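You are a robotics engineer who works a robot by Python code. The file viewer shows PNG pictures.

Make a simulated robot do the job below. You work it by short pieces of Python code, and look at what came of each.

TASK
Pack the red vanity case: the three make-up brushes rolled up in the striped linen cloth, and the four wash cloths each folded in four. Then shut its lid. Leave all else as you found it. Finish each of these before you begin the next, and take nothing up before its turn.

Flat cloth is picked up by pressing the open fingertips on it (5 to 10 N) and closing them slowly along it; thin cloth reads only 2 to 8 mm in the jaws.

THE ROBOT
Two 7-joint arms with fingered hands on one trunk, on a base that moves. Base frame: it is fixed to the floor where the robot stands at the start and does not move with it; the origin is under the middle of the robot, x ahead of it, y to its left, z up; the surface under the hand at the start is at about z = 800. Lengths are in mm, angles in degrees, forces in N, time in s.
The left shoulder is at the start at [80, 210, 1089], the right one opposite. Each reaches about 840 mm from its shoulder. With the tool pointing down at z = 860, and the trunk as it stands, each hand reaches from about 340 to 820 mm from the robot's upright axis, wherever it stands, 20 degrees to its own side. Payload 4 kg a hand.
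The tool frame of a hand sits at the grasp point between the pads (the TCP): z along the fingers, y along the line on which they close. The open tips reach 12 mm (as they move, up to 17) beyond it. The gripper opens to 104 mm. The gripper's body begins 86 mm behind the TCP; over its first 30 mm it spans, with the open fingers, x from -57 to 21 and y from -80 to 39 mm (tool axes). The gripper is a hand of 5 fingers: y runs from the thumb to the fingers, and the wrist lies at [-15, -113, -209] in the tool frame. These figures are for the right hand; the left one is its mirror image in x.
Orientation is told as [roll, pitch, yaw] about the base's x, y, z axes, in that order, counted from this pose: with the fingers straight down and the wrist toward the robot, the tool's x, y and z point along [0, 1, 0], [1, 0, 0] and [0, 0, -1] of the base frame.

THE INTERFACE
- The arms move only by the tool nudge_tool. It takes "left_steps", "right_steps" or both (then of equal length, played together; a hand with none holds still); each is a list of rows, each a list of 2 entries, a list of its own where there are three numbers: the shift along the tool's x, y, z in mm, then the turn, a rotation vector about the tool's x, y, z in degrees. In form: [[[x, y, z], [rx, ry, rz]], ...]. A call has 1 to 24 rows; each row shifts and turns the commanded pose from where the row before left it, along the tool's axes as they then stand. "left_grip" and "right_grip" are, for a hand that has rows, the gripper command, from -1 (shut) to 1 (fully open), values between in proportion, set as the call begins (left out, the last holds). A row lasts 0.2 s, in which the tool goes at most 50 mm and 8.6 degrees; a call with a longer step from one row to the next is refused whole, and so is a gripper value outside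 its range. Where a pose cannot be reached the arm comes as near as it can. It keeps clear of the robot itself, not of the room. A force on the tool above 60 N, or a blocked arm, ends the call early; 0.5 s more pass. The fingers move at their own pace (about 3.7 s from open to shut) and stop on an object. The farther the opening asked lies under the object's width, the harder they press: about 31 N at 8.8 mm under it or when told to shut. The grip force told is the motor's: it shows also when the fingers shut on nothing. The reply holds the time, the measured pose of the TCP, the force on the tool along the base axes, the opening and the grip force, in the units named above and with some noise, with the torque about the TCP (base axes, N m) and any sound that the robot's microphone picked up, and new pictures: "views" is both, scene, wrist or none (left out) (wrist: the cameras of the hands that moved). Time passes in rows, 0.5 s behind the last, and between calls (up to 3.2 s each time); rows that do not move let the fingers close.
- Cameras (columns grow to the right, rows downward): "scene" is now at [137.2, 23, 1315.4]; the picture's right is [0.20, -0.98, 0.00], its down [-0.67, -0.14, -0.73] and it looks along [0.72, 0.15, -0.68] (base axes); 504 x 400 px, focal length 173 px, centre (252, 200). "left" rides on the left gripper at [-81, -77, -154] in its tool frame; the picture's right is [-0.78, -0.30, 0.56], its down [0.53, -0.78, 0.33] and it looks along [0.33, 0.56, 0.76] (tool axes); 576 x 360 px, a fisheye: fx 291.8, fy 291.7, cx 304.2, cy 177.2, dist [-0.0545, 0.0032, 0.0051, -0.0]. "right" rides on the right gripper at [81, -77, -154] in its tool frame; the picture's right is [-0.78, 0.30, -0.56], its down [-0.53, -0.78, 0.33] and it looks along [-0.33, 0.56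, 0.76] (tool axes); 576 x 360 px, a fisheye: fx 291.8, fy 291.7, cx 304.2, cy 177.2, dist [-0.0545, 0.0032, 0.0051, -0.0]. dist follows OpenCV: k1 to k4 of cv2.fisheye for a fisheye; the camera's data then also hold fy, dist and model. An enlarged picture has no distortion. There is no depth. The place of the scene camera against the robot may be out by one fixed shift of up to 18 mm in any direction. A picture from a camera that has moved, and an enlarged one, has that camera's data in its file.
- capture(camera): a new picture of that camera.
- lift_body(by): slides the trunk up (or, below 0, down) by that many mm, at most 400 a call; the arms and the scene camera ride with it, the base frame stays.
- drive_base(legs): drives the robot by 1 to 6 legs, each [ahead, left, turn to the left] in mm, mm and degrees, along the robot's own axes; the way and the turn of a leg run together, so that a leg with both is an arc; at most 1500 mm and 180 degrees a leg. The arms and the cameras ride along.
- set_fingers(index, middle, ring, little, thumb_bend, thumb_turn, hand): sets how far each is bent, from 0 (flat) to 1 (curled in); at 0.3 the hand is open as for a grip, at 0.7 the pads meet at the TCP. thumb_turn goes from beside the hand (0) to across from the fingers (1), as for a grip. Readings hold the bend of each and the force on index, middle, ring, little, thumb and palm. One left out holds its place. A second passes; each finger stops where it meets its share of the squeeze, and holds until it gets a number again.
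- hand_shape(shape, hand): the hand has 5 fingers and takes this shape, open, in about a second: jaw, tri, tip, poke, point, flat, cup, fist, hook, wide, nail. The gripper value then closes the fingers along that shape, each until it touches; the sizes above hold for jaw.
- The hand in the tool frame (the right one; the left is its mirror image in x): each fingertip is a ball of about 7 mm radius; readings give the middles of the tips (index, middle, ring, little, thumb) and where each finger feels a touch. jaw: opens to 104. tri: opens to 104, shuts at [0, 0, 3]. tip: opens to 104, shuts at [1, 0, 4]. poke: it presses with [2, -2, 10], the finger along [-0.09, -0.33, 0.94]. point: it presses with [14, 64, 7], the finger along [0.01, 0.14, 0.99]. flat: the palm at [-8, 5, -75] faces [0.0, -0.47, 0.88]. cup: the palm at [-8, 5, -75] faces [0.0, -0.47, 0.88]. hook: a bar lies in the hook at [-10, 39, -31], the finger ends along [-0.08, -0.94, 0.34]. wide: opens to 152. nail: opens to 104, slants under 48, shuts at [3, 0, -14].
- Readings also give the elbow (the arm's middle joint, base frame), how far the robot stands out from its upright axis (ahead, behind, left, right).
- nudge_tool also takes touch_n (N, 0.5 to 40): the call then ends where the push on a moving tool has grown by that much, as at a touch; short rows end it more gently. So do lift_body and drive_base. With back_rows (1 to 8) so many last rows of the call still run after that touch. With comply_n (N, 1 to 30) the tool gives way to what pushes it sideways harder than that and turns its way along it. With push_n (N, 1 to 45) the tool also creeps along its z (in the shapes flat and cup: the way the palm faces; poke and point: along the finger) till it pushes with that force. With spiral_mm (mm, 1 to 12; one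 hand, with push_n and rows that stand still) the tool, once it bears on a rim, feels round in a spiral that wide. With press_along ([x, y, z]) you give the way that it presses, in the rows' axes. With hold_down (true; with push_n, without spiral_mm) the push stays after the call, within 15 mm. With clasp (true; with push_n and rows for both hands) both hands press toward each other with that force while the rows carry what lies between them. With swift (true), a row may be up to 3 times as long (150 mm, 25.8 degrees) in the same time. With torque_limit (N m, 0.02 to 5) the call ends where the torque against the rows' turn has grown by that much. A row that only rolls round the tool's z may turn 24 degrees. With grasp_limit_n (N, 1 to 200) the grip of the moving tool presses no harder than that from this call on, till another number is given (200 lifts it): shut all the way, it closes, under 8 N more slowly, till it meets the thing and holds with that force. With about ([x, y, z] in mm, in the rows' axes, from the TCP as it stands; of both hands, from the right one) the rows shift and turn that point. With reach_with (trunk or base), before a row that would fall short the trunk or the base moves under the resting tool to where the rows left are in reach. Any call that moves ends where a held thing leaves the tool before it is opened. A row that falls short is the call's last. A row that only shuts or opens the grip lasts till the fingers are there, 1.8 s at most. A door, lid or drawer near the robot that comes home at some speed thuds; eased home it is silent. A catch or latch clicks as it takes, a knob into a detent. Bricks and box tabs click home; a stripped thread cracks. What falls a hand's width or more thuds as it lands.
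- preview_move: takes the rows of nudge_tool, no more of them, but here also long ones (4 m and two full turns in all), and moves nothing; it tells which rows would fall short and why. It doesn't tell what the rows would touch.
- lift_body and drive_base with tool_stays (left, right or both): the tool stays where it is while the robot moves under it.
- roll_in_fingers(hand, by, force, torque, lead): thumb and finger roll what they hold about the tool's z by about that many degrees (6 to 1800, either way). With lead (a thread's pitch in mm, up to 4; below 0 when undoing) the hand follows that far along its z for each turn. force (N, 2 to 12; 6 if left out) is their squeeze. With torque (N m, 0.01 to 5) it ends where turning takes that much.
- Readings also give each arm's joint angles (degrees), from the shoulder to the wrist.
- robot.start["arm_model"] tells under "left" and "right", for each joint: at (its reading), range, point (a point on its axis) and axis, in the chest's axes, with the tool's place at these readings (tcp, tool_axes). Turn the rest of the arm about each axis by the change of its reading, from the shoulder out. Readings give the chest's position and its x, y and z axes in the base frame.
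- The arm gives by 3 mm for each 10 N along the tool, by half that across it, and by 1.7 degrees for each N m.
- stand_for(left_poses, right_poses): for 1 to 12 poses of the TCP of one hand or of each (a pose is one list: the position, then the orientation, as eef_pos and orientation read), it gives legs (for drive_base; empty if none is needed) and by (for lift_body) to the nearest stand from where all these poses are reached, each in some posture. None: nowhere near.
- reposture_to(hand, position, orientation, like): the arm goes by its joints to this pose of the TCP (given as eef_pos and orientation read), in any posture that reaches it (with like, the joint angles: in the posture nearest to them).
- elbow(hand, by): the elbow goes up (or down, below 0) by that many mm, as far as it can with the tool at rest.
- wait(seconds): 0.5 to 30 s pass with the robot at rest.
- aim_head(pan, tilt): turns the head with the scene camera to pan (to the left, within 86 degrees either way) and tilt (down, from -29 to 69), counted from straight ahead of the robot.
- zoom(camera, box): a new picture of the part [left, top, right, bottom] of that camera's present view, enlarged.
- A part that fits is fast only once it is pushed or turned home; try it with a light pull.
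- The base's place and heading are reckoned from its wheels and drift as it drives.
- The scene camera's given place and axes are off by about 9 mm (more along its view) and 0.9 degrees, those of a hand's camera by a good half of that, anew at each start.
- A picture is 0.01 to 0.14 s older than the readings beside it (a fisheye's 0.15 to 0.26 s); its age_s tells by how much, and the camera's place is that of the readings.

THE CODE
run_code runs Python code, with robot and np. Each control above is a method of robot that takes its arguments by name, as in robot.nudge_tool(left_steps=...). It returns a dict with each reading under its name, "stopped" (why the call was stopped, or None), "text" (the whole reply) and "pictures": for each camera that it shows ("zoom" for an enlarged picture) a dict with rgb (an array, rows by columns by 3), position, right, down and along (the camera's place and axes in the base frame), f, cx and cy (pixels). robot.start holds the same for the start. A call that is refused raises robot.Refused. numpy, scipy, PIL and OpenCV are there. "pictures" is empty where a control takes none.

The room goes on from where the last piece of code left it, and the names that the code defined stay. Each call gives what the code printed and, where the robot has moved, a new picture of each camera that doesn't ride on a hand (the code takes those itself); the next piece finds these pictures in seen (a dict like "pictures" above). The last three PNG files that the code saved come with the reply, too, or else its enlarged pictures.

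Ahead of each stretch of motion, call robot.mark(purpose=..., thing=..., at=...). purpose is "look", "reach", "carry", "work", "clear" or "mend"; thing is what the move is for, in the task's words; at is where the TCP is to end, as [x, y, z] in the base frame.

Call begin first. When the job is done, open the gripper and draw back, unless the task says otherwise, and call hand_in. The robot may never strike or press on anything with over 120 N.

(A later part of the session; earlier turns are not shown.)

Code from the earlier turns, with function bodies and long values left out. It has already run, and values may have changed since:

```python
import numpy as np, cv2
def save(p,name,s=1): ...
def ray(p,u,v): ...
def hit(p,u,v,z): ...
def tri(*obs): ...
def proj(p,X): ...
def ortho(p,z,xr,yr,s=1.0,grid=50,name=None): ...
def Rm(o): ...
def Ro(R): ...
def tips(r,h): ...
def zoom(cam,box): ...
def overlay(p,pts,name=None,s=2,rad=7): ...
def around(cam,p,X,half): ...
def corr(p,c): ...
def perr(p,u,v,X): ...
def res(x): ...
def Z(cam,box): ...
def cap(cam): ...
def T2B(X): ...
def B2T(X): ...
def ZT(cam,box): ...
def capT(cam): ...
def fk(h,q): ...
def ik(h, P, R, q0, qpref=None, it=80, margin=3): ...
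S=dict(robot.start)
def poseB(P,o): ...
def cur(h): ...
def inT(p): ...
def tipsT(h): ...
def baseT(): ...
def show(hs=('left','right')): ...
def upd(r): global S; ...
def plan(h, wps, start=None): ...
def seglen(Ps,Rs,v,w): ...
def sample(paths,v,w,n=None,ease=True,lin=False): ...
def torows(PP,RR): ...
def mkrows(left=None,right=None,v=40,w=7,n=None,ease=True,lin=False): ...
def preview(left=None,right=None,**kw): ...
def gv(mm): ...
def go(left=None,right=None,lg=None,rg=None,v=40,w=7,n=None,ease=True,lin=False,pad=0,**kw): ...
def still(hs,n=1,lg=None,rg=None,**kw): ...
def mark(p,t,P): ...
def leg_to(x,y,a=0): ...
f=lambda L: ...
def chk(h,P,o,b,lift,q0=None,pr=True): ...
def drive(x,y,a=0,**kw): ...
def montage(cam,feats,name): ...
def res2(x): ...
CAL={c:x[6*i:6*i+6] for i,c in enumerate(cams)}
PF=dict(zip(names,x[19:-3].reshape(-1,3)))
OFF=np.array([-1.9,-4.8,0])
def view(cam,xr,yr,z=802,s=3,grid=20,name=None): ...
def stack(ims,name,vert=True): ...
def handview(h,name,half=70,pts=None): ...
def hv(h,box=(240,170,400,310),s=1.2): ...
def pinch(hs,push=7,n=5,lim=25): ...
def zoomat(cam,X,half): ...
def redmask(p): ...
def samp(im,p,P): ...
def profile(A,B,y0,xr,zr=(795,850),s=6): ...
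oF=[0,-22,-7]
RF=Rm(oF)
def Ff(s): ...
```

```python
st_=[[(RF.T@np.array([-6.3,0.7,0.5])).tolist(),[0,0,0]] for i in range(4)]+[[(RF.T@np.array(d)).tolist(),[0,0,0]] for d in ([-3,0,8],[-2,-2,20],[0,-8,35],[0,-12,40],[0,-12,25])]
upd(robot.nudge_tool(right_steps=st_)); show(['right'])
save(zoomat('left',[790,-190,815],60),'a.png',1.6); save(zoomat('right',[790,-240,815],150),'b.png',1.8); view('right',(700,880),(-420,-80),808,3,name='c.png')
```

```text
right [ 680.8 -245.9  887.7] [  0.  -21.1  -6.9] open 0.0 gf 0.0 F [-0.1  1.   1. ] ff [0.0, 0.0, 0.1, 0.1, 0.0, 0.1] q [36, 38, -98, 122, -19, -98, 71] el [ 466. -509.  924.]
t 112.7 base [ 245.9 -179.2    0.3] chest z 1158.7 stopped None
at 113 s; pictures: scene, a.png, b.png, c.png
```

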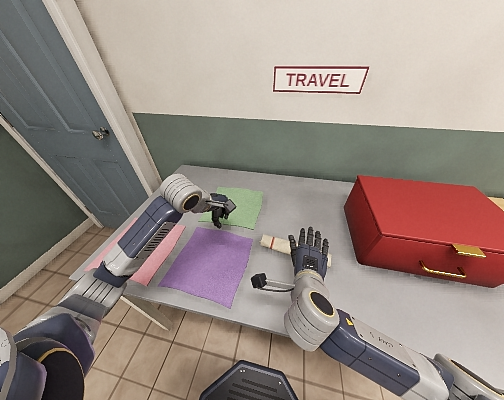

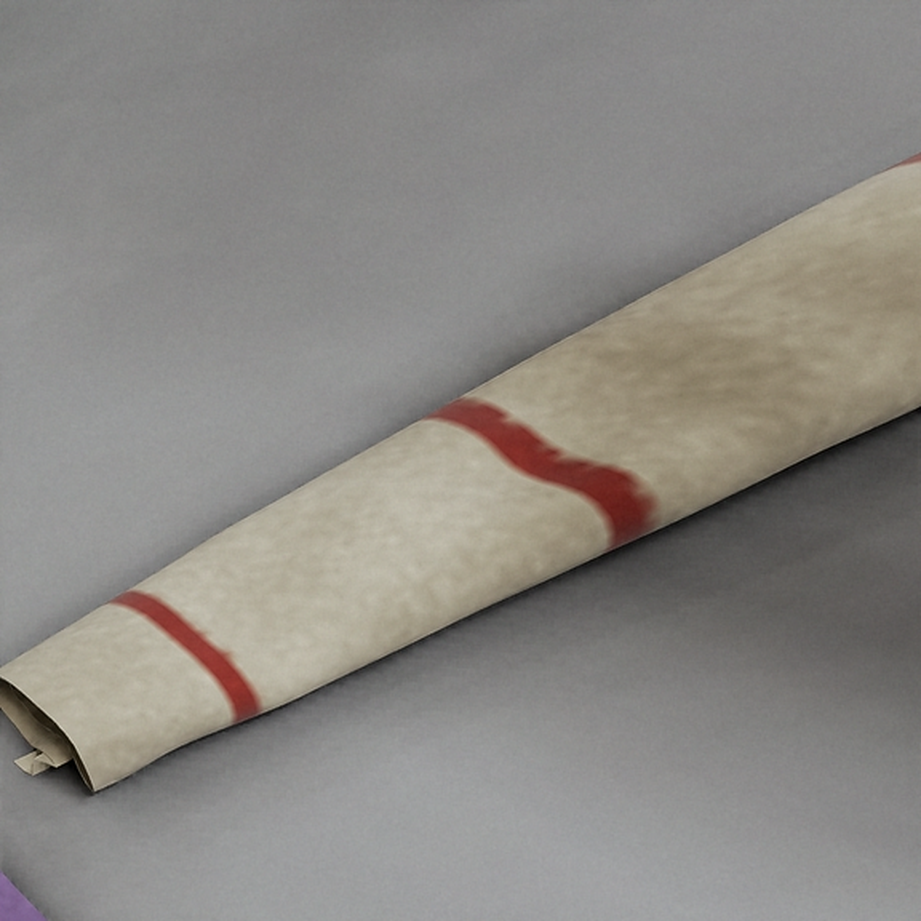

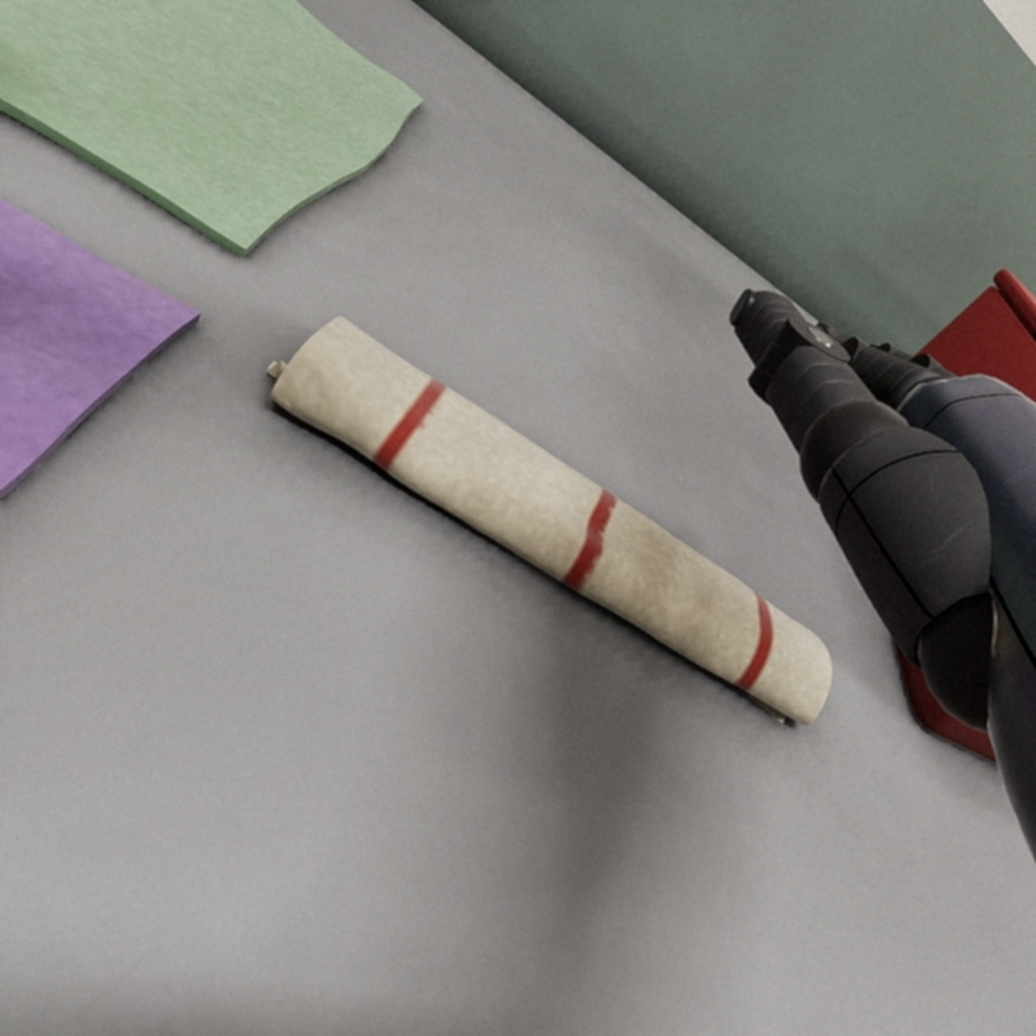

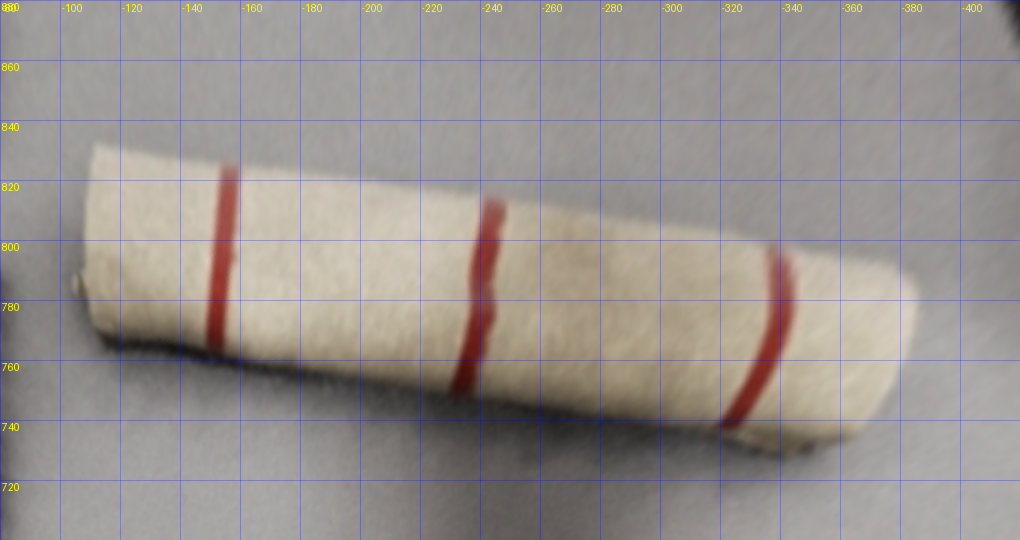

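```python
HG=np.array([1073.,966.]); YT=-655
def lidpose(th,pitch,r=302,h=23,dn=0):
    t=np.radians(th); rel=np.radians(th-(90+pitch)); n=-10+h*np.cos(rel)+dn
    p=HG+r*np.array([-np.cos(t),np.sin(t)])+n*np.array([np.sin(t),np.cos(t)]); return [p[0],YT,p[1]],[0,pitch,0]
pit=lambda th: np.interp(th,[0,30,105],[-62,-58,-36])
for b,lift in (((300,-400,0),190),):
    q=None
    q,*_=chk('right',[690,-655,1000],[0,-62,0],b,lift)
    for th in (0,20,40,60,80,95,105,115): q,*_=chk('right',*lidpose(th,pit(th)),b,lift,q)
    chk('right',[777,-232,813],[0,0,-8],b,lift); chk('right',[1015,-650,828],[0,-3,0],b,lift); chk('right',[900,-450,1100],[0,-3,0],b,lift)
```

```text
r [ 690 -655 1000] [  0 -62   0] NO 50 9 [ 104   66 -144  118  -88  -45  134] el [ 298. -881. 1173.] wr [ 500. -698. 1046.]
r [ 771. -655.  976.] [  0. -62.   0.] OK [  97   53 -144  102  -95  -56  136] el [ 336. -856. 1109.] wr [ 530. -670.  974.]
r [ 794. -655. 1081.] [  0. -59.   0.] OK [  77   79 -137  120  -61  -68  127] el [ 431. -904. 1235.] wr [ 553. -670. 1090.]
r [ 850. -655. 1170.] [  0. -55.   0.] OK [ 74  22 -68 122   9 -37  13] el [ 390. -718.  998.] wr [ 610. -670. 1197.]
r [ 932. -655. 1233.] [  0. -49.   0.] OK [ 52  54 -55 107  14 -51  33] el [ 510. -806. 1092.] wr [ 697. -670. 1284.]
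r [1030. -655. 1265.] [  0. -43.   0.] OK [ 39  72 -53  81  25 -49  32] el [ 585. -803. 1177.] wr [ 801. -670. 1339.]
r [1106. -655. 1266.] [  0. -39.   0.] OK [ 29  83 -55  54  35 -41  25] el [ 629. -768. 1231.] wr [ 883. -670. 1358.]
r [1155. -655. 1257.] [  0. -36.   0.] OK [ 18  90 -55  30  47 -34  12] el [ 657. -721. 1266.] wr [ 938. -670. 1359.]
r [1202. -655. 1239.] [  0. -36.   0.] NO 11 2 [  7  94 -51   5  58 -22  -8] el [ 673. -665. 1286.] wr [ 970. -667. 1334.]
r [ 777 -232  813] [ 0  0 -8] OK [-28  53 -76  45  16 -72  94] el [ 596. -515. 1097.] wr [ 660. -231. 1022.]
r [1015 -650  828] [ 0 -3  0] OK [ 21  57 -64  29  44 -33  12] el [ 602. -715. 1108.] wr [ 888. -665. 1031.]
r [ 900 -450 1100] [ 0 -3  0] OK [ 17  74 -65  83  36 -88  53] el [ 645. -711. 1187.] wr [ 773. -465. 1303.]
at 113 s; pictures: none, as the robot has not moved
```

```python
pit=lambda th: np.interp(th,[0,30,105],[-55,-54,-38])
for lift in (70,130):
    print('lift',lift); q=None
    q,*_=chk('right',[700,-655,1005],[0,-55,0],(190,-420,0),lift)
    for th in (0,20,40,60,80): q,*_=chk('right',*lidpose(th,pit(th)),(190,-420,0),lift,q)
    for th in (98,105,110): q,*_=chk('right',*lidpose(th,pit(th)),(300,-420,0),lift,q)
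    b=(300,-420,0); chk('right',[777,-232,813],[0,0,-8],b,lift); chk('right',[1015,-650,828],[0,-3,0],b,lift)
```

```text
lift 70
r [ 700 -655 1005] [  0 -55   0] OK [ 104   30 -110  126  -18  -29   44] el [ 212. -778.  902.] wr [ 461. -670. 1032.]
r [ 771. -655.  975.] [  0. -55.   0.] OK [ 62   8 -58 110  11 -22  -4] el [ 266. -665.  860.] wr [ 532. -670. 1002.]
r [ 793. -655. 1081.] [  0. -54.   0.] OK [ 54  38 -59 114   1 -44  31] el [ 356. -783.  915.] wr [ 554. -670. 1111.]
r [ 850. -655. 1170.] [  0. -52.   0.] OK [ 45  64 -52 101  14 -53  38] el [ 445. -828. 1017.] wr [ 612. -670. 1210.]
r [ 932. -655. 1234.] [  0. -48.   0.] OK [ 34  83 -51  75  28 -50  34] el [ 503. -812. 1112.] wr [ 698. -670. 1291.]
r [1030. -655. 1265.] [  0. -43.   0.] OK [ 18  99 -54  33  45 -38  16] el [ 545. -739. 1196.] wr [ 801. -670. 1339.]
r [1121. -655. 1264.] [  0. -39.   0.] OK [ 20 100 -53  37  46 -45  17] el [ 652. -748. 1198.] wr [ 897. -670. 1354.]
r [1155. -655. 1257.] [  0. -38.   0.] OK [ 10 105 -53  14  53 -38   4] el [ 663. -698. 1224.] wr [ 934. -670. 1352.]
r [1178. -655. 1249.] [  0. -38.   0.] NO 8 2 [  6 105 -52   5  56 -32  -2] el [ 666. -677. 1228.] wr [ 947. -668. 1335.]
r [ 777 -232  813] [ 0  0 -8] OK [-27  63 -73  57  22 -87  89] el [ 624. -529. 1021.] wr [ 660. -231. 1022.]
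r [1015 -650  828] [ 0 -3  0] OK [ 27  63 -65  50  40 -52  21] el [ 605. -767. 1018.] wr [ 888. -665. 1031.]
lift 130
r [ 700 -655 1005] [  0 -55   0] OK [  80   67 -128  119  -56  -56  113] el [ 300. -911. 1113.] wr [ 461. -670. 1032.]
r [ 771. -655.  975.] [  0. -55.   0.] OK [  71   60 -118  103  -55  -49  115] el [ 339. -887. 1078.] wr [ 532. -670. 1002.]
r [ 793. -655. 1081.] [  0. -54.   0.] OK [ 57  24 -59 110  -1 -32  21] el [ 315. -733.  940.] wr [ 554. -670. 1111.]
r [ 850. -655. 1170.] [  0. -52.   0.] OK [ 46  53 -55 102   6 -47  37] el [ 417. -810. 1029.] wr [ 612. -670. 1210.]
r [ 932. -655. 1234.] [  0. -48.   0.] OK [ 36  74 -53  79  20 -47  36] el [ 490. -811. 1126.] wr [ 698. -670. 1291.]
r [1030. -655. 1265.] [  0. -43.   0.] OK [ 21  91 -55  41  38 -36  23] el [ 541. -755. 1214.] wr [ 801. -670. 1339.]
r [1121. -655. 1264.] [  0. -39.   0.] OK [ 23  91 -54  45  40 -42  23] el [ 647. -764. 1216.] wr [ 897. -670. 1354.]
r [1155. -655. 1257.] [  0. -38.   0.] OK [ 15  96 -55  27  47 -36  13] el [ 662. -727. 1238.] wr [ 934. -670. 1352.]
r [1178. -655. 1249.] [  0. -38.   0.] OK [  8  99 -53   9  55 -30   0] el [ 670. -687. 1256.] wr [ 957. -670. 1344.]
r [ 777 -232  813] [ 0  0 -8] OK [-29  59 -75  50  19 -80  92] el [ 609. -525. 1060.] wr [ 660. -231. 1022.]
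r [1015 -650  828] [ 0 -3  0] OK [ 24  59 -66  42  39 -44  20] el [ 602. -752. 1060.] wr [ 888. -665. 1031.]
at 113 s; pictures: none, as the robot has not moved
```

```python
mark('reach','lid tab of the vanity case',[700,-655,1003])
drive(190,-420)
upd(robot.hand_shape(shape='jaw',hand='right'))
go(right=[([655,-570,955],[0,-38,-3]),([700,-655,1003],[0,-55,0])],left=[([680,-130,950],[0,0,0]),([650,-40,970],[0,0,0])],rg=44,v=36)
show()
save(zoomat('scene',[765,-659,970],50),'a.png',2); save(capT('right'),'b.png',1.8)
```

```text
left [649.9 -41.2 971. ] [-0.1  0.   0. ] open 29.2 gf 0.0 F [ 2.  -1.3 -1.1] ff [0.0, 0.0, 0.0, 0.2, 0.1, 0.1] q [72, 54, -49, 107, 52, -95, 5] el [325.  22. 971.]
right [ 699.4 -655.4 1002.7] [  0.  -55.1  -0. ] open 44.4 gf 0.1 F [1.  1.3 2. ] ff [0.0, 0.0, 0.0, 0.0, 0.0, 0.0] q [86, 61, -114, 126, -41, -46, 92] el [ 265. -892. 1019.]
t 118.7 base [ 183.1 -418.     0. ] chest z 1158.6 stopped None
at 119 s; pictures: scene, a.png, b.png
```

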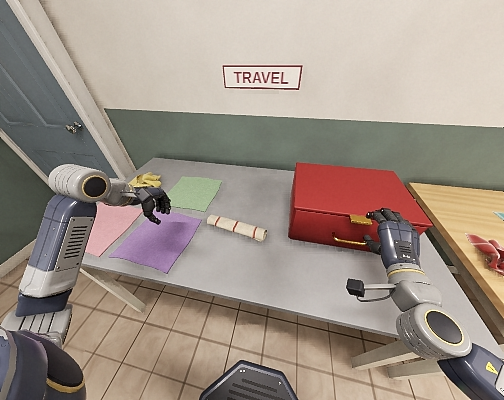

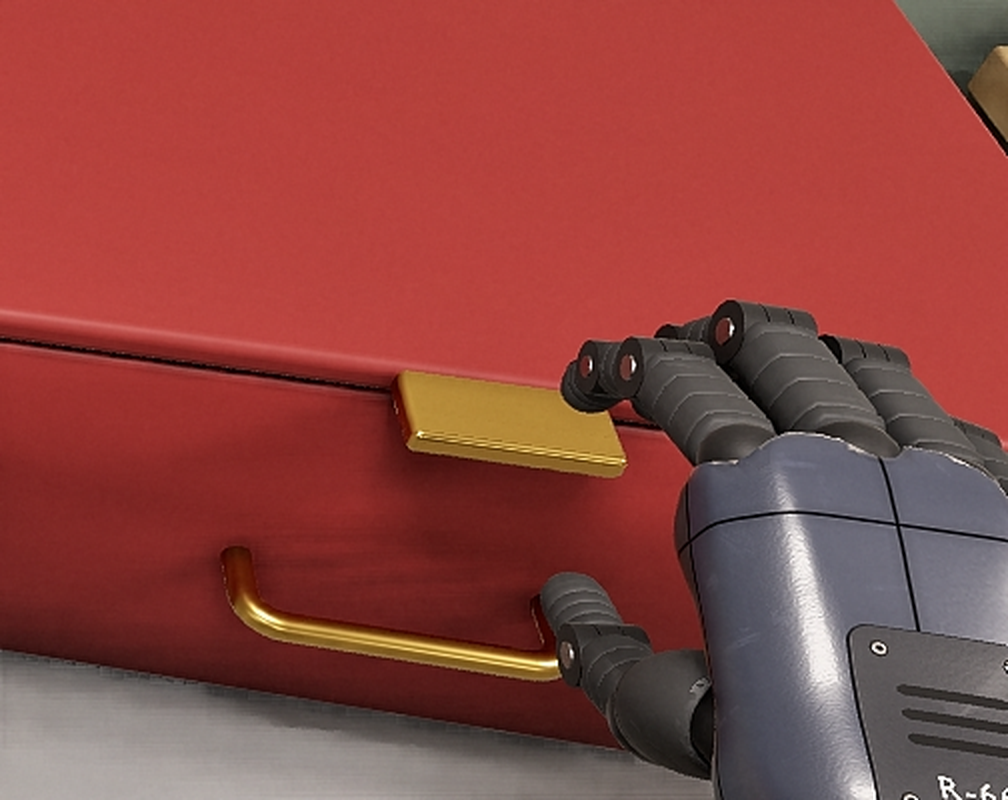

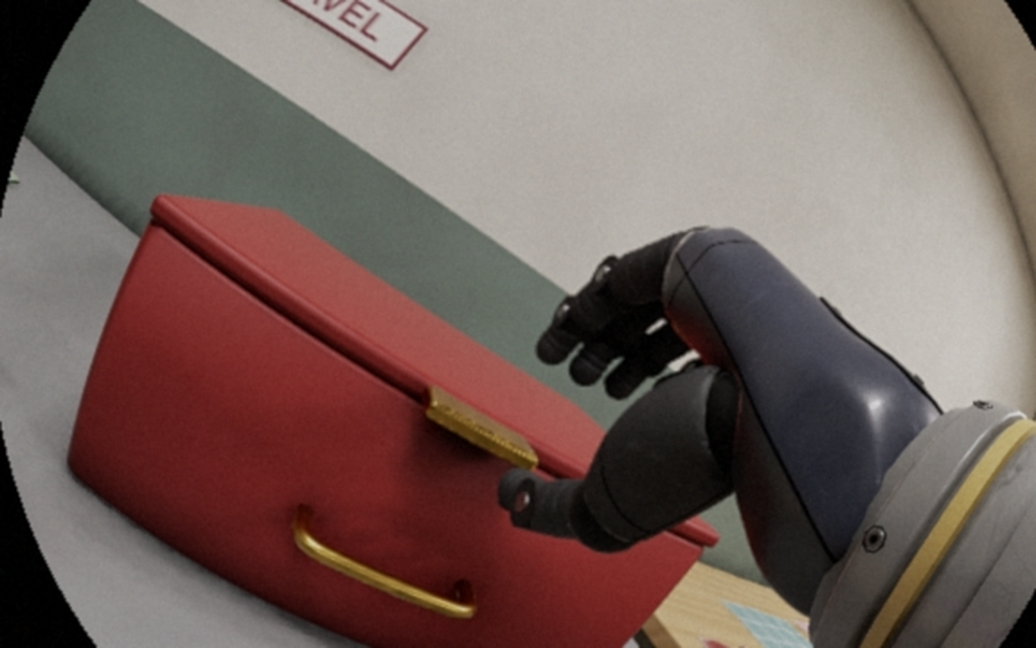

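```python
A=zoomat('scene',[765,-659,970],50); B=zoomat('right',[760,-659,970],50); save(B,'a.png',2)
stack([view('scene',(760,880),(-130,-10),805,4),view('scene',(1030,1150),(-130,-10),805,4),view('scene',(490,610),(-130,-10),805,4)],'b.png',False)
C=ZT('scene',[280,140,440,267]); save(C,'c.png',2)
print({k:B2T(PF[k]).round(1).tolist() for k in('pu_nr','pu_fr','gr_nr','gr_fr')})
```

```text
{'pu_nr': [544.7, -60.0, 804.6], 'pu_fr': [795.6, -75.9, 805.2], 'gr_nr': [842.4, -69.8, 805.1], 'gr_fr': [1092.8, -67.9, 805.1]}
at 119 s; pictures: a.png, b.png, c.png
```

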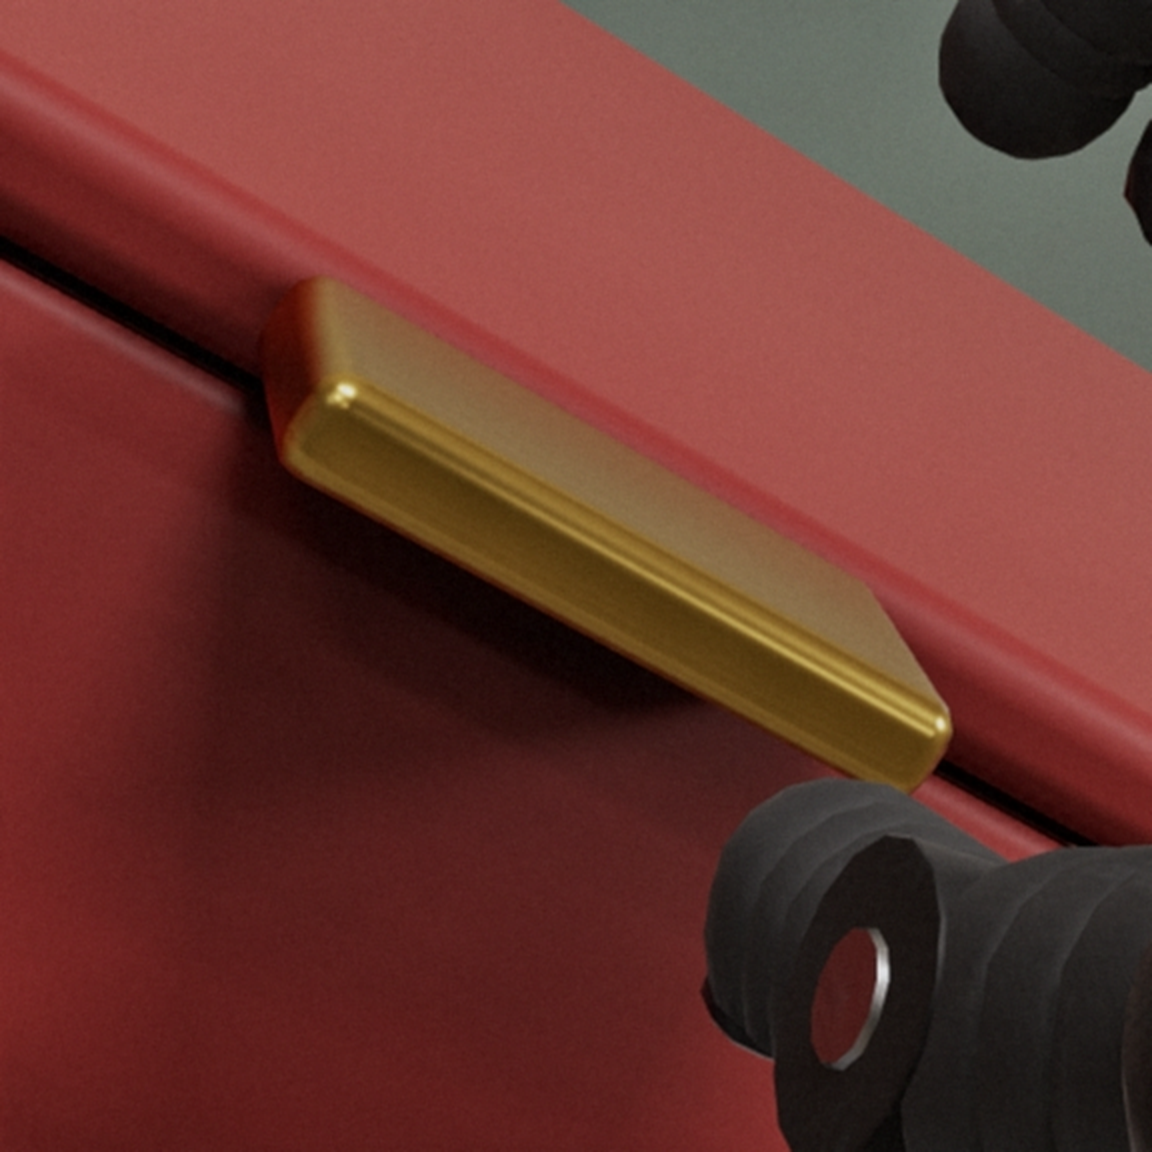

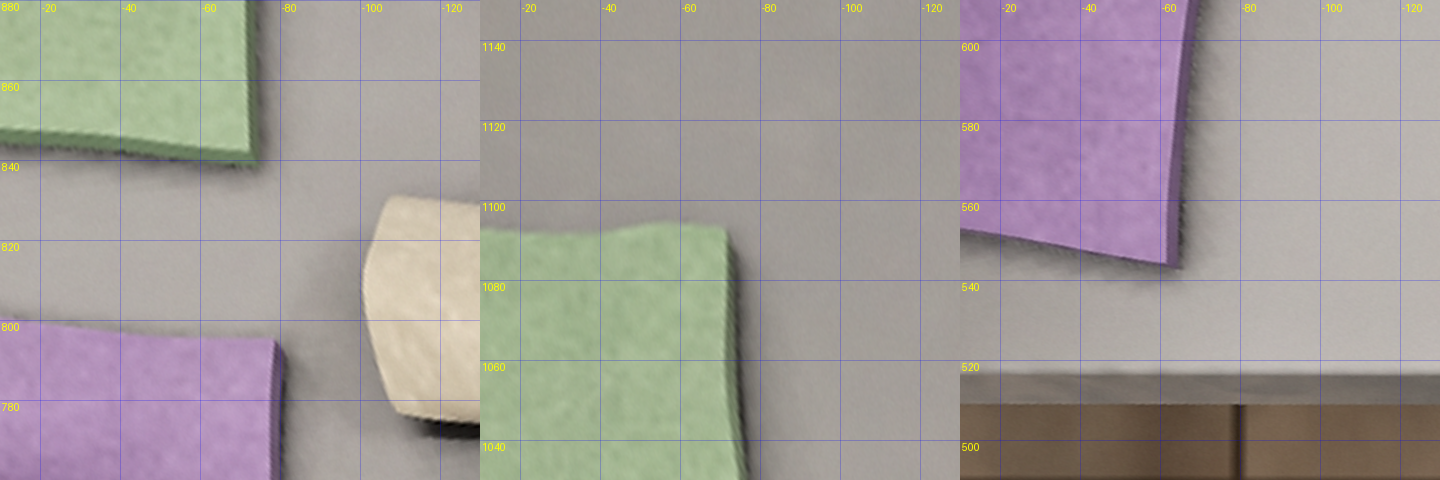

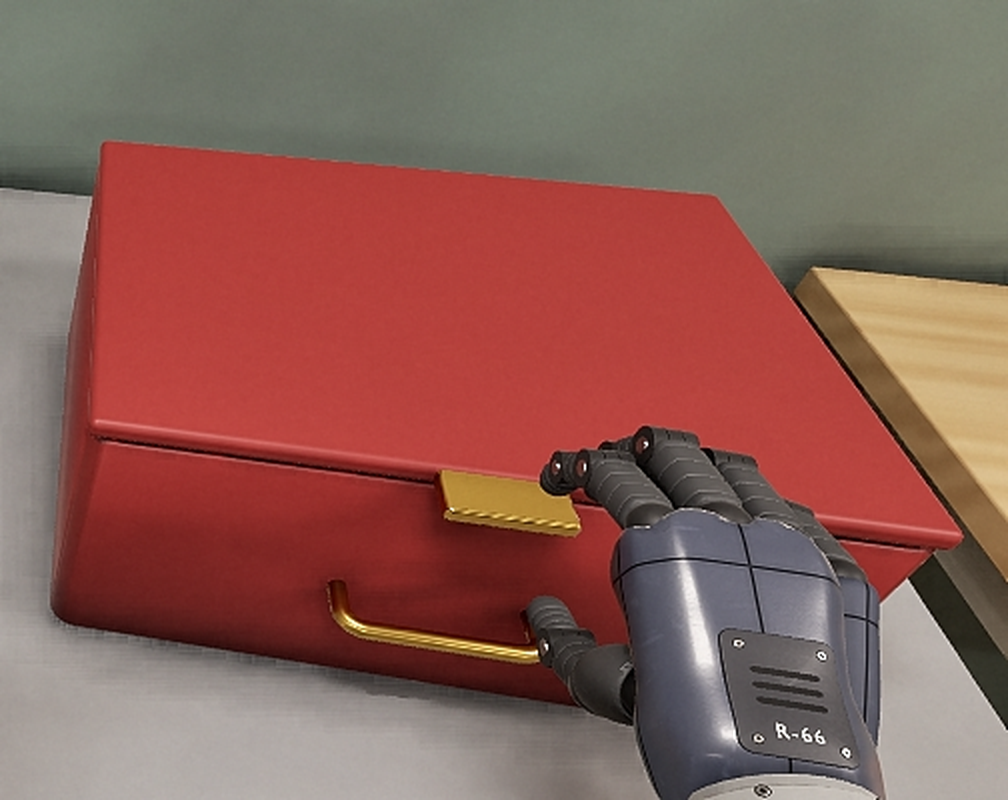

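```python
OFF=OFF+[0.3,2.2,0]
A=zoomat('scene',[765,-659,970],50); B=zoomat('right',[760,-659,970],50); C=ZT('scene',[280,140,440,267])
A0=inT(corr(zoom('scene',[1,1,100,80]),CAL['scene']))
save(A,'a.png',2); save(B,'b.png',1.4)
for n,uv in dict(bl=(104,142),br=(715,196),fl=(95,420),fr=(961,536)).items(): print('lid',n,hit(C,uv[0]/2,uv[1]/2,975).round(1))
print('foot',hit(C,60/2,622/2,800).round())
print(tri((A,418/2,435/2),(B,345/2,392/2)),tri((A,625/2,462/2),(B,940/2,722/2)),tri((A,402/2,373/2),(B,320/2,280/2)),tri((A,412/2,450/2),(B,290/2,465/2)))
```

```text
lid bl [1065.8 -455.1  975. ]
lid br [1066.4 -852.7  975. ]
lid fl [ 772.8 -455.4  975. ]
lid fr [ 770.2 -852.1  975. ]
foot [ 770. -460.  800.]
(array([ 743.7, -627.8,  973.8]), [0.2, 0.2]) (array([ 744. , -685.1,  973.8]), [0.2, 0.2]) (array([ 768.7, -627.7,  974.8]), [0.0, 0.0]) (array([ 743.4, -627.8,  967.3]), [0.3, 0.3])
at 119 s; pictures: a.png, b.png
```

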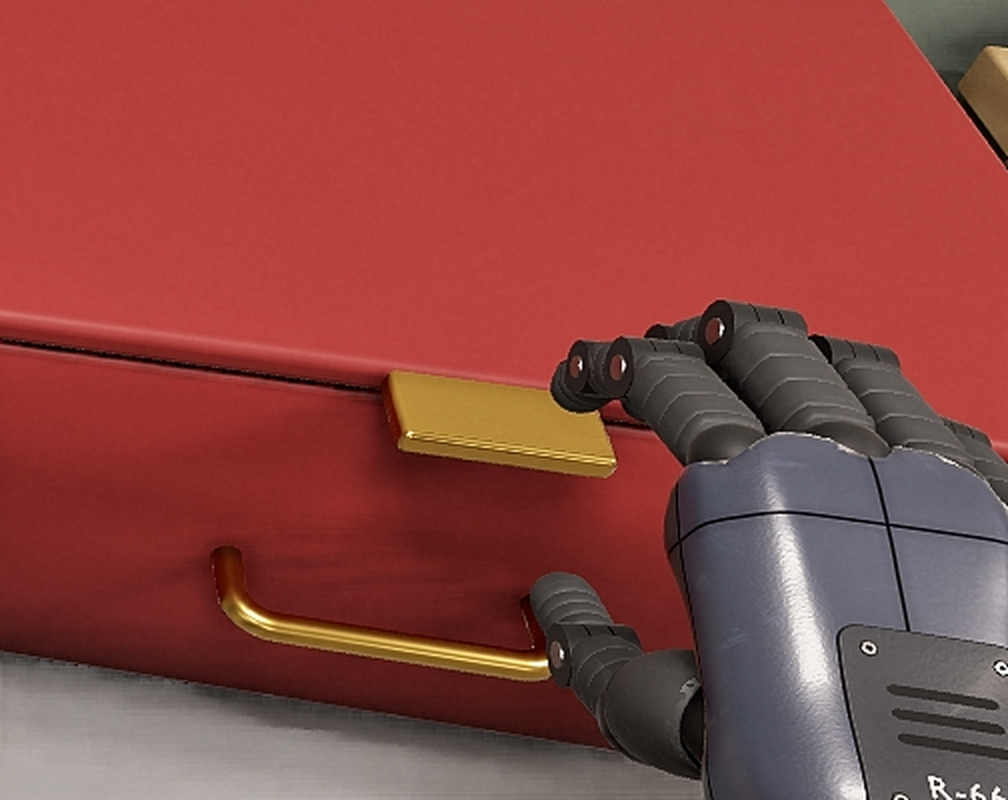

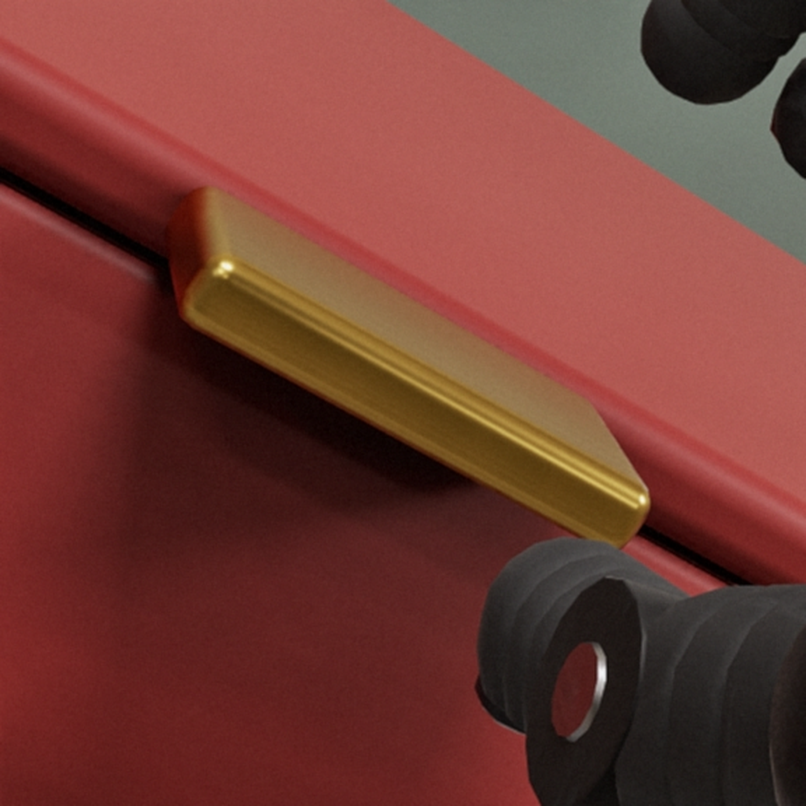

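```python
HG=np.array([1068.,965.]); YT=-655
def lidpose(th,pitch=None,r=300.5,h=23,dn=0):
    if pitch is None: pitch=float(pit(th))
    t=np.radians(th); rel=np.radians(th-(90+pitch)); n=-6.5+h*np.cos(rel)-3*np.sin(rel)+dn
    p=HG+r*np.array([-np.cos(t),np.sin(t)])+n*np.array([np.sin(t),np.cos(t)]); return [p[0],YT,p[1]],[0,pitch,0]
go(right=[([730,-655,979],[0,-55,0]),([767.5,-655,976],[0,-55,0])],rg=30,v=14,touch_n=None) if False else go(right=[([730,-655,979],[0,-55,0]),([767.5,-655,976],[0,-55,0])],rg=30,v=14)
show(['right']); print(tipsT('right').round(1))
mark('work','lid of the vanity case: open it',lidpose(80)[0])
r=go(right=[lidpose(2),lidpose(5)],n=6,ease=False,touch_n=25,pad=2); show(['right']); print(r['text'][:300])
save(zoomat('right',[760,-659,990],90),'a.png',1.6); save(ZT('scene',[280,140,440,267]),'b.png',2)
```

```text
right [ 768.1 -655.6  976.2] [  0.1 -54.9  -0.1] open 31.5 gf 0.1 F [-0.5  1.3  2.8] ff [0.0, 0.0, 0.1, 0.1, 0.1, 0.0] q [74, 58, -106, 110, -41, -41, 96] el [ 316. -878. 1003.]
t 120.4 base [ 183.4 -415.8    0. ] chest z 1159.2 stopped None
[[ 784.1 -649.5  991.6]
 [ 783.8 -666.2  991.9]
 [ 781.6 -683.3  995.1]
 [ 773.2 -698.6 1003.6]
 [ 757.4 -656.1  955.9]]
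right [ 772.  -654.7 1003.7] [  0.2 -55.3  -0.2] open 31.1 gf 0.0 F [ 3.4  0.2 -8.2] ff [0.1, 0.1, 0.1, 0.0, 9.5, 0.1] q [73, 61, -103, 113, -35, -43, 92] el [ 326. -884. 1018.]
t 122.2 base [ 183.4 -415.8    0. ] chest z 1159.2 stopped None
time_s: 122.2
left_eef_pos: [644.3, 109.8, 970.8]
left_orientation: [-0.1, 0.1, 12.9]
left_ft_force: [2.4, -0.5, -0.7]
left_mean force: [2.31, -0.62, -0.73]
left_torque: [0.26, 0.4, 0.0]
left_opening: 29.2
left_gripper_force: 0.0
left_shape: jaw
left_bend: [0.59, 0.59, 0.6, 0.59, 0.59, 1.0]
left_fin
at 122 s; pictures: scene, a.png, b.png
```

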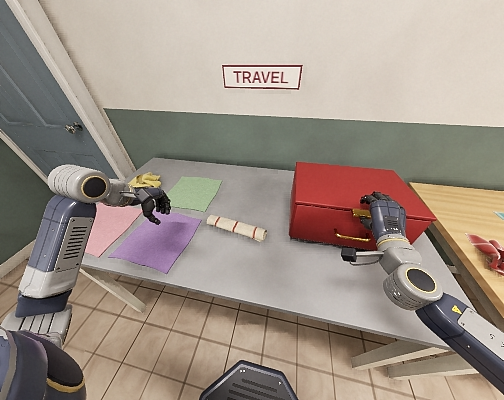

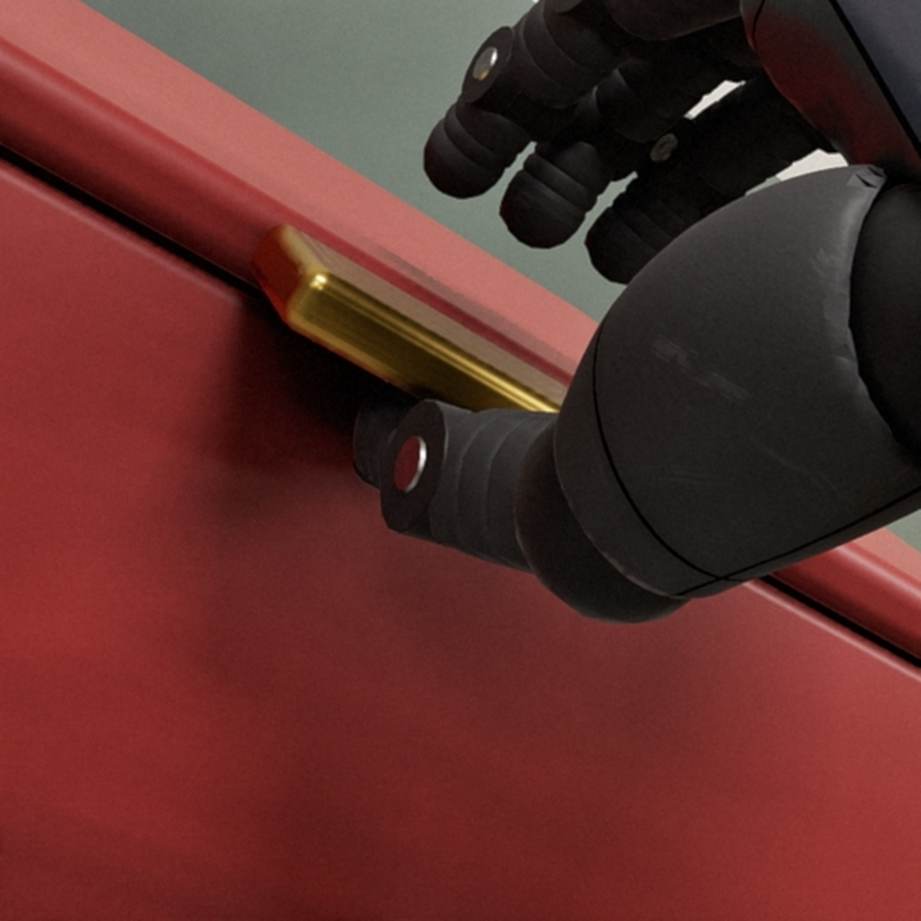

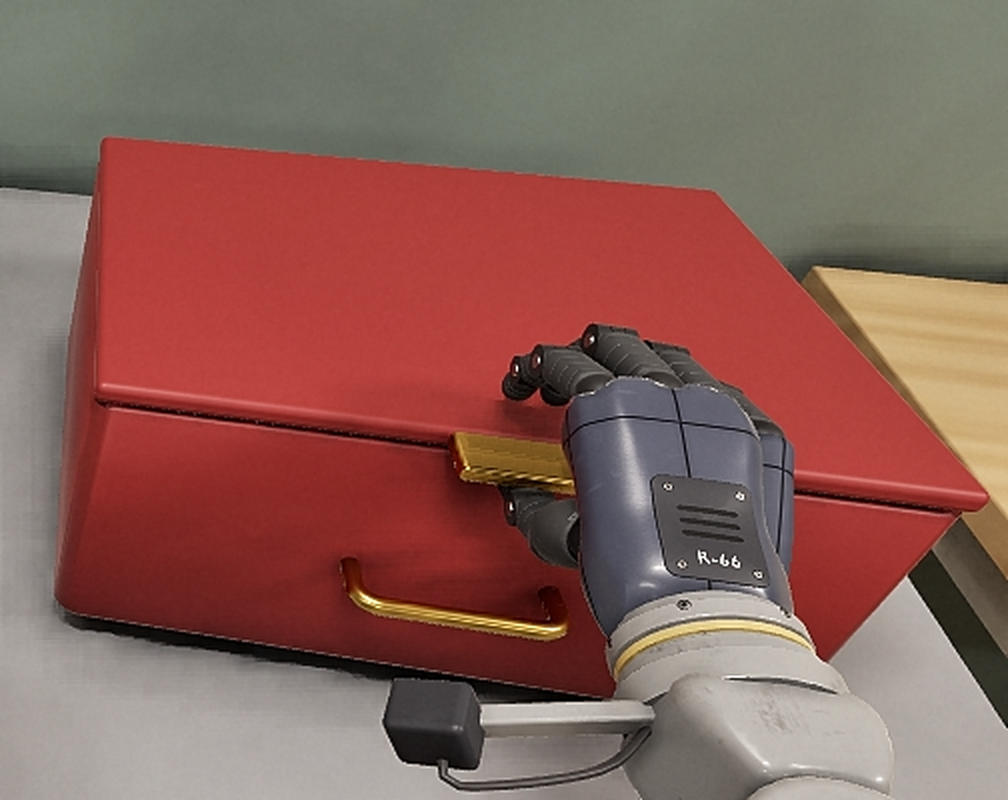

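```python
print([l for l in r['text'].split('\n') if 'sound' in l.lower() or 'hear' in l.lower() or 'click' in l.lower()], [k for k in r if not k.startswith(('left','right'))])
mark('mend','vanity case: set its front back down',[767.5,-655,976])
r=go(right=[lidpose(2),([767.5,-655,976],[0,-55,0])],n=6,ease=False); show(['right']); print(r['text'].split('head pan')[-1])
A=zoomat('scene',[745,-655,890],42); B=zoomat('right',[740,-655,890],75); save(A,'a.png',2); save(B,'b.png',1.6)
C=ZT('scene',[280,140,440,267]); save(C,'c.png',2)
```

```text
[] ['stopped', 'text', 'time_s', 'trunk travel left (down, up)', 'robot x, y, heading', 'stands out', 'chest position', 'chest axes', 'head pan, tilt', 'pictures']
right [ 764.7 -655.   978.7] [ -0.2 -54.9   0.1] open 30.8 gf 0.0 F [-3.3  0.5 -1.5] ff [0.0, 0.0, 0.1, 0.0, 5.6, 0.0] q [75, 58, -106, 111, -41, -42, 95] el [ 314. -878. 1004.]
t 123.9 base [ 183.3 -415.8    0. ] chest z 1158.8 stopped None
, tilt: [11.6, 42.6]
at 124 s; pictures: scene, a.png, b.png, c.png
```

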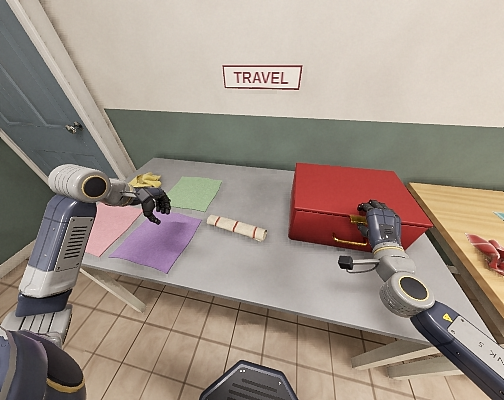

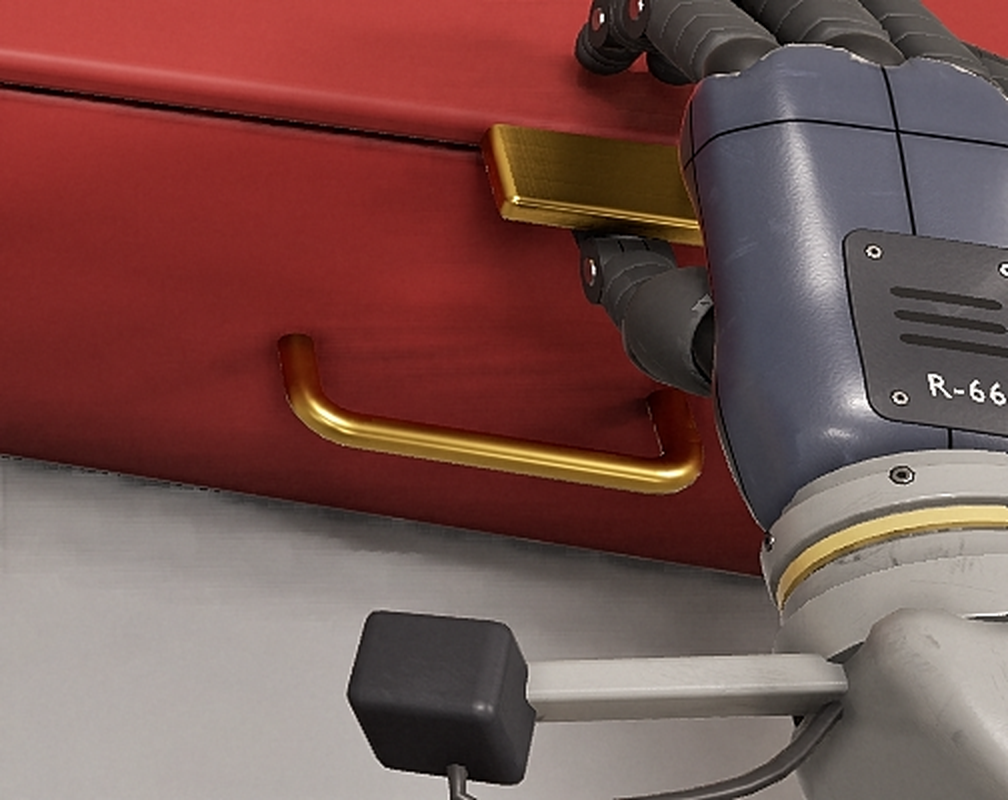

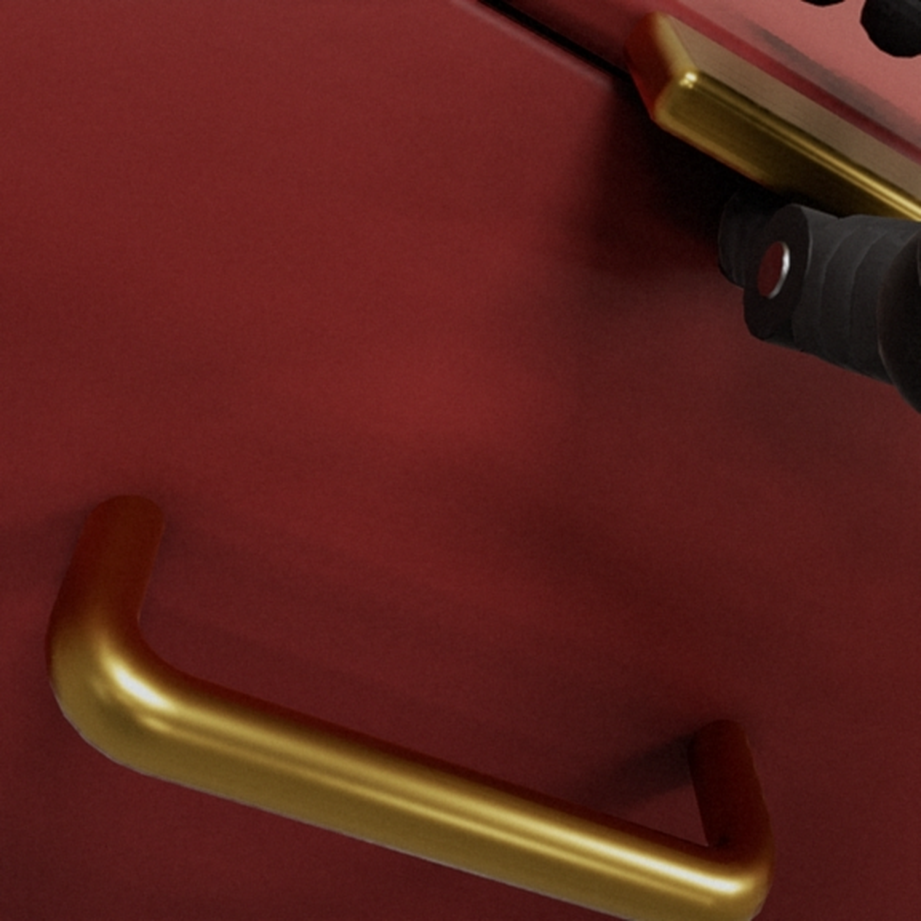

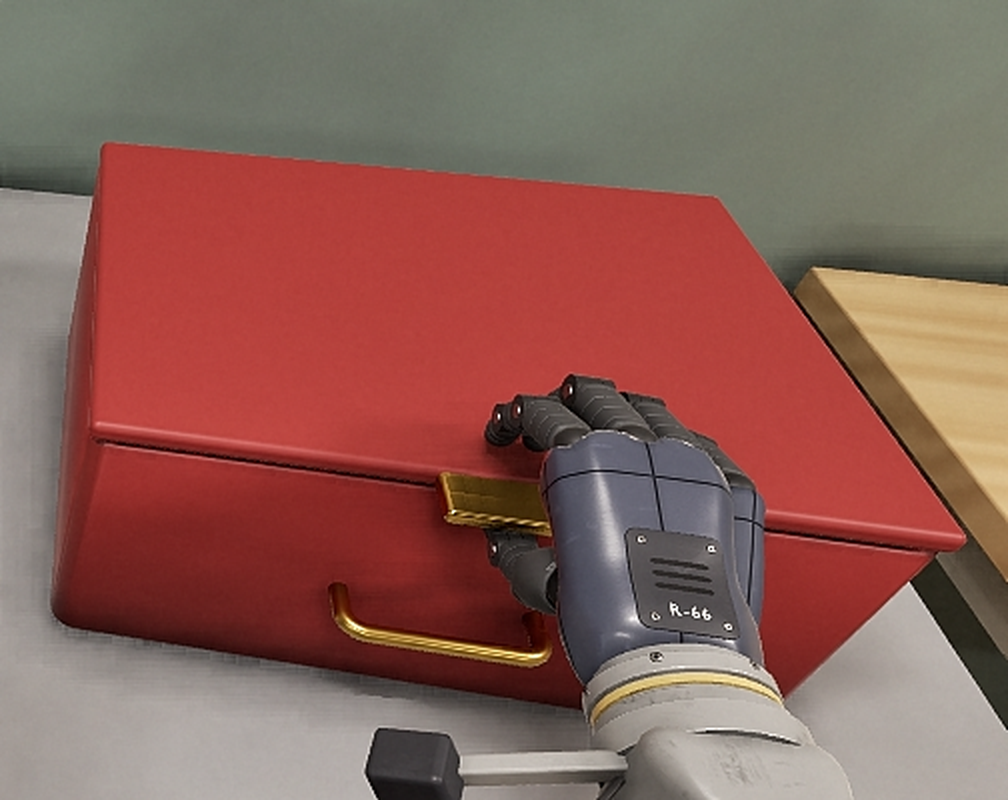

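```python
print(tri((A,294/2,346/2),(B,128/1.6,520/1.6)),tri((A,318/2,418/2),(B,105/1.6,700/1.6)),tri((A,682/2,472/2),(B,735/1.6,885/1.6)))
print(hit(C,104/2,143/2,975),hit(C,95/2,423/2,975),hit(C,964/2,539/2,975))
P,R=cur('right'); print('cam',P+R@[81,-77,-154],'wrist',P+R@[-15,-113,-209])
```

```text
(array([ 764.7, -603.2,  878.2]), [0.1, 0.1]) (array([ 748.4, -610.6,  867.1]), [0.0, 0.0]) (array([ 743.9, -705. ,  873.3]), [0.4, 0.4])
[1064.7 -455.3  975. ] [ 770.7 -455.6  975. ] [ 768.6 -852.8  975. ]
cam [ 594.5 -573.8 1004.1] wrist [ 528.7 -669.7 1006.5]
at 124 s; pictures: none, as the robot has not moved
```

```python
def barxz(*obs):
    A_=[];b_=[]
    for o in obs:
        p,d=ray(*o); n=np.array([d[2],-d[0]]); A_.append(n); b_.append(n@p[[0,2]])
    return np.linalg.solve(A_,b_)
print('bar',barxz((A,500/2,455/2),(B,430/1.6,813/1.6)), 'top',barxz((A,500/2,438/2),(B,445/1.6,762/1.6)),'bot',barxz((A,500/2,472/2),(B,415/1.6,856/1.6)))
def spheres(h,P,R,op=30):
    t=op/2+7; L=[]
    for x,dz in ((6,0),(-11,0),(-28,-3),(-43,-15)):
        L+=[(x,t,4+dz,7),(x,t+12,-12+dz,8),(x,min(t+22,62),-30+dz,9),(x*1.1,(t+22+31)/2,-50+dz/2,10),(x*1.1,28,-72,12)]
    L+=[(0,-t,3,8),(0,-t-14,-12,9),(0,-t-24,-27,10),(0,-min(t+32,62),-45,13),(0,-52,-65,17),(0,-52,-88,20)]
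    for x in(4,-18,-40): L+=[(x,10,-85,17),(x,-15,-102,18),(x*.7-5,-40,-120,22)]
    L+=[(-15,-62,-140,36),(-15,-88,-175,40),(-15,-113,-209,60),(81,-77,-154,26),(45,-77,-158,13)]
    L=np.array(L,float)
    if h=='left': L[:,0]*=-1
    return L[:,:3]@R.T+P,L[:,3]
def clear(a,b):
    d=np.linalg.norm(a[0][:,None]-b[0][None],axis=2)-a[1][:,None]-b[1][None]; i,j=np.unravel_index(d.argmin(),d.shape); return round(d.min()),a[0][i].round().tolist(),b[0][j].round().tolist()
Rs=spheres('right',*cur('right'))
for P,o in (([746,-620,871],[0,-72,-12]),([695,-608,873],[0,-72,-12]),([665,-520,885],[0,-65,-12]),([650,-380,915],[0,-45,-10])):
    Ls=spheres('left',np.array(P,float),Rm(o)); print(clear(Ls,Rs),'max x',(Ls[0][:,0]+Ls[1]).max().round(),'min z',(Ls[0][:,2]-Ls[1]).min().round()); chk('left',P,o,baseT(),70)
Lw=[([655,-220,960],[0,-22,-5]),([655,-380,915],[0,-48,-10]),([668,-520,885],[0,-68,-12]),([700,-608,873],[0,-72,-12]),([746,-620,871],[0,-72,-12])]
r=preview(left=Lw)
```

```text
bar [742.  871.2] top [742.5 878.2] bot [738.4 868.2]
(29, [730.0, -623.0, 922.0], [734.0, -655.0, 956.0]) max x 766.0 min z 768.0
l [ 746 -620  871] [  0 -72 -12] OK [ -29   58 -112   42  -36  -85  132] el [ 496. -317. 1008.] wr [ 517. -557.  828.]
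(38, [679.0, -611.0, 924.0], [697.0, -655.0, 960.0]) max x 715.0 min z 770.0
l [ 695 -608  873] [  0 -72 -12] OK [ -25   56 -113   55  -39  -94  127] el [ 498. -299. 1000.] wr [ 466. -545.  830.]
(50, [611.0, -515.0, 941.0], [595.0, -574.0, 1004.0]) max x 688.0 min z 811.0
l [ 665 -520  885] [  0 -65 -12] OK [  -1   55 -119   84  -46  -97  116] el [ 513. -195.  996.] wr [ 433. -456.  871.]
(137, [475.0, -431.0, 969.0], [595.0, -574.0, 1004.0]) max x 678.0 min z 889.0
l [ 650 -380  915] [  0 -45 -10] OK [  42   55 -121  119  -38  -79   94] el [434. -25. 995.] wr [ 425. -326.  983.]
every row is in reach
left fingertips at the last pose, as now bent (base frame): [[877.0, -440.0, 888.0], [876.0, -423.0, 888.0], [872.0, -407.0, 890.0], [862.0, -392.0, 896.0], [862.0, -434.0, 848.0]]
at 124 s; pictures: scene
```

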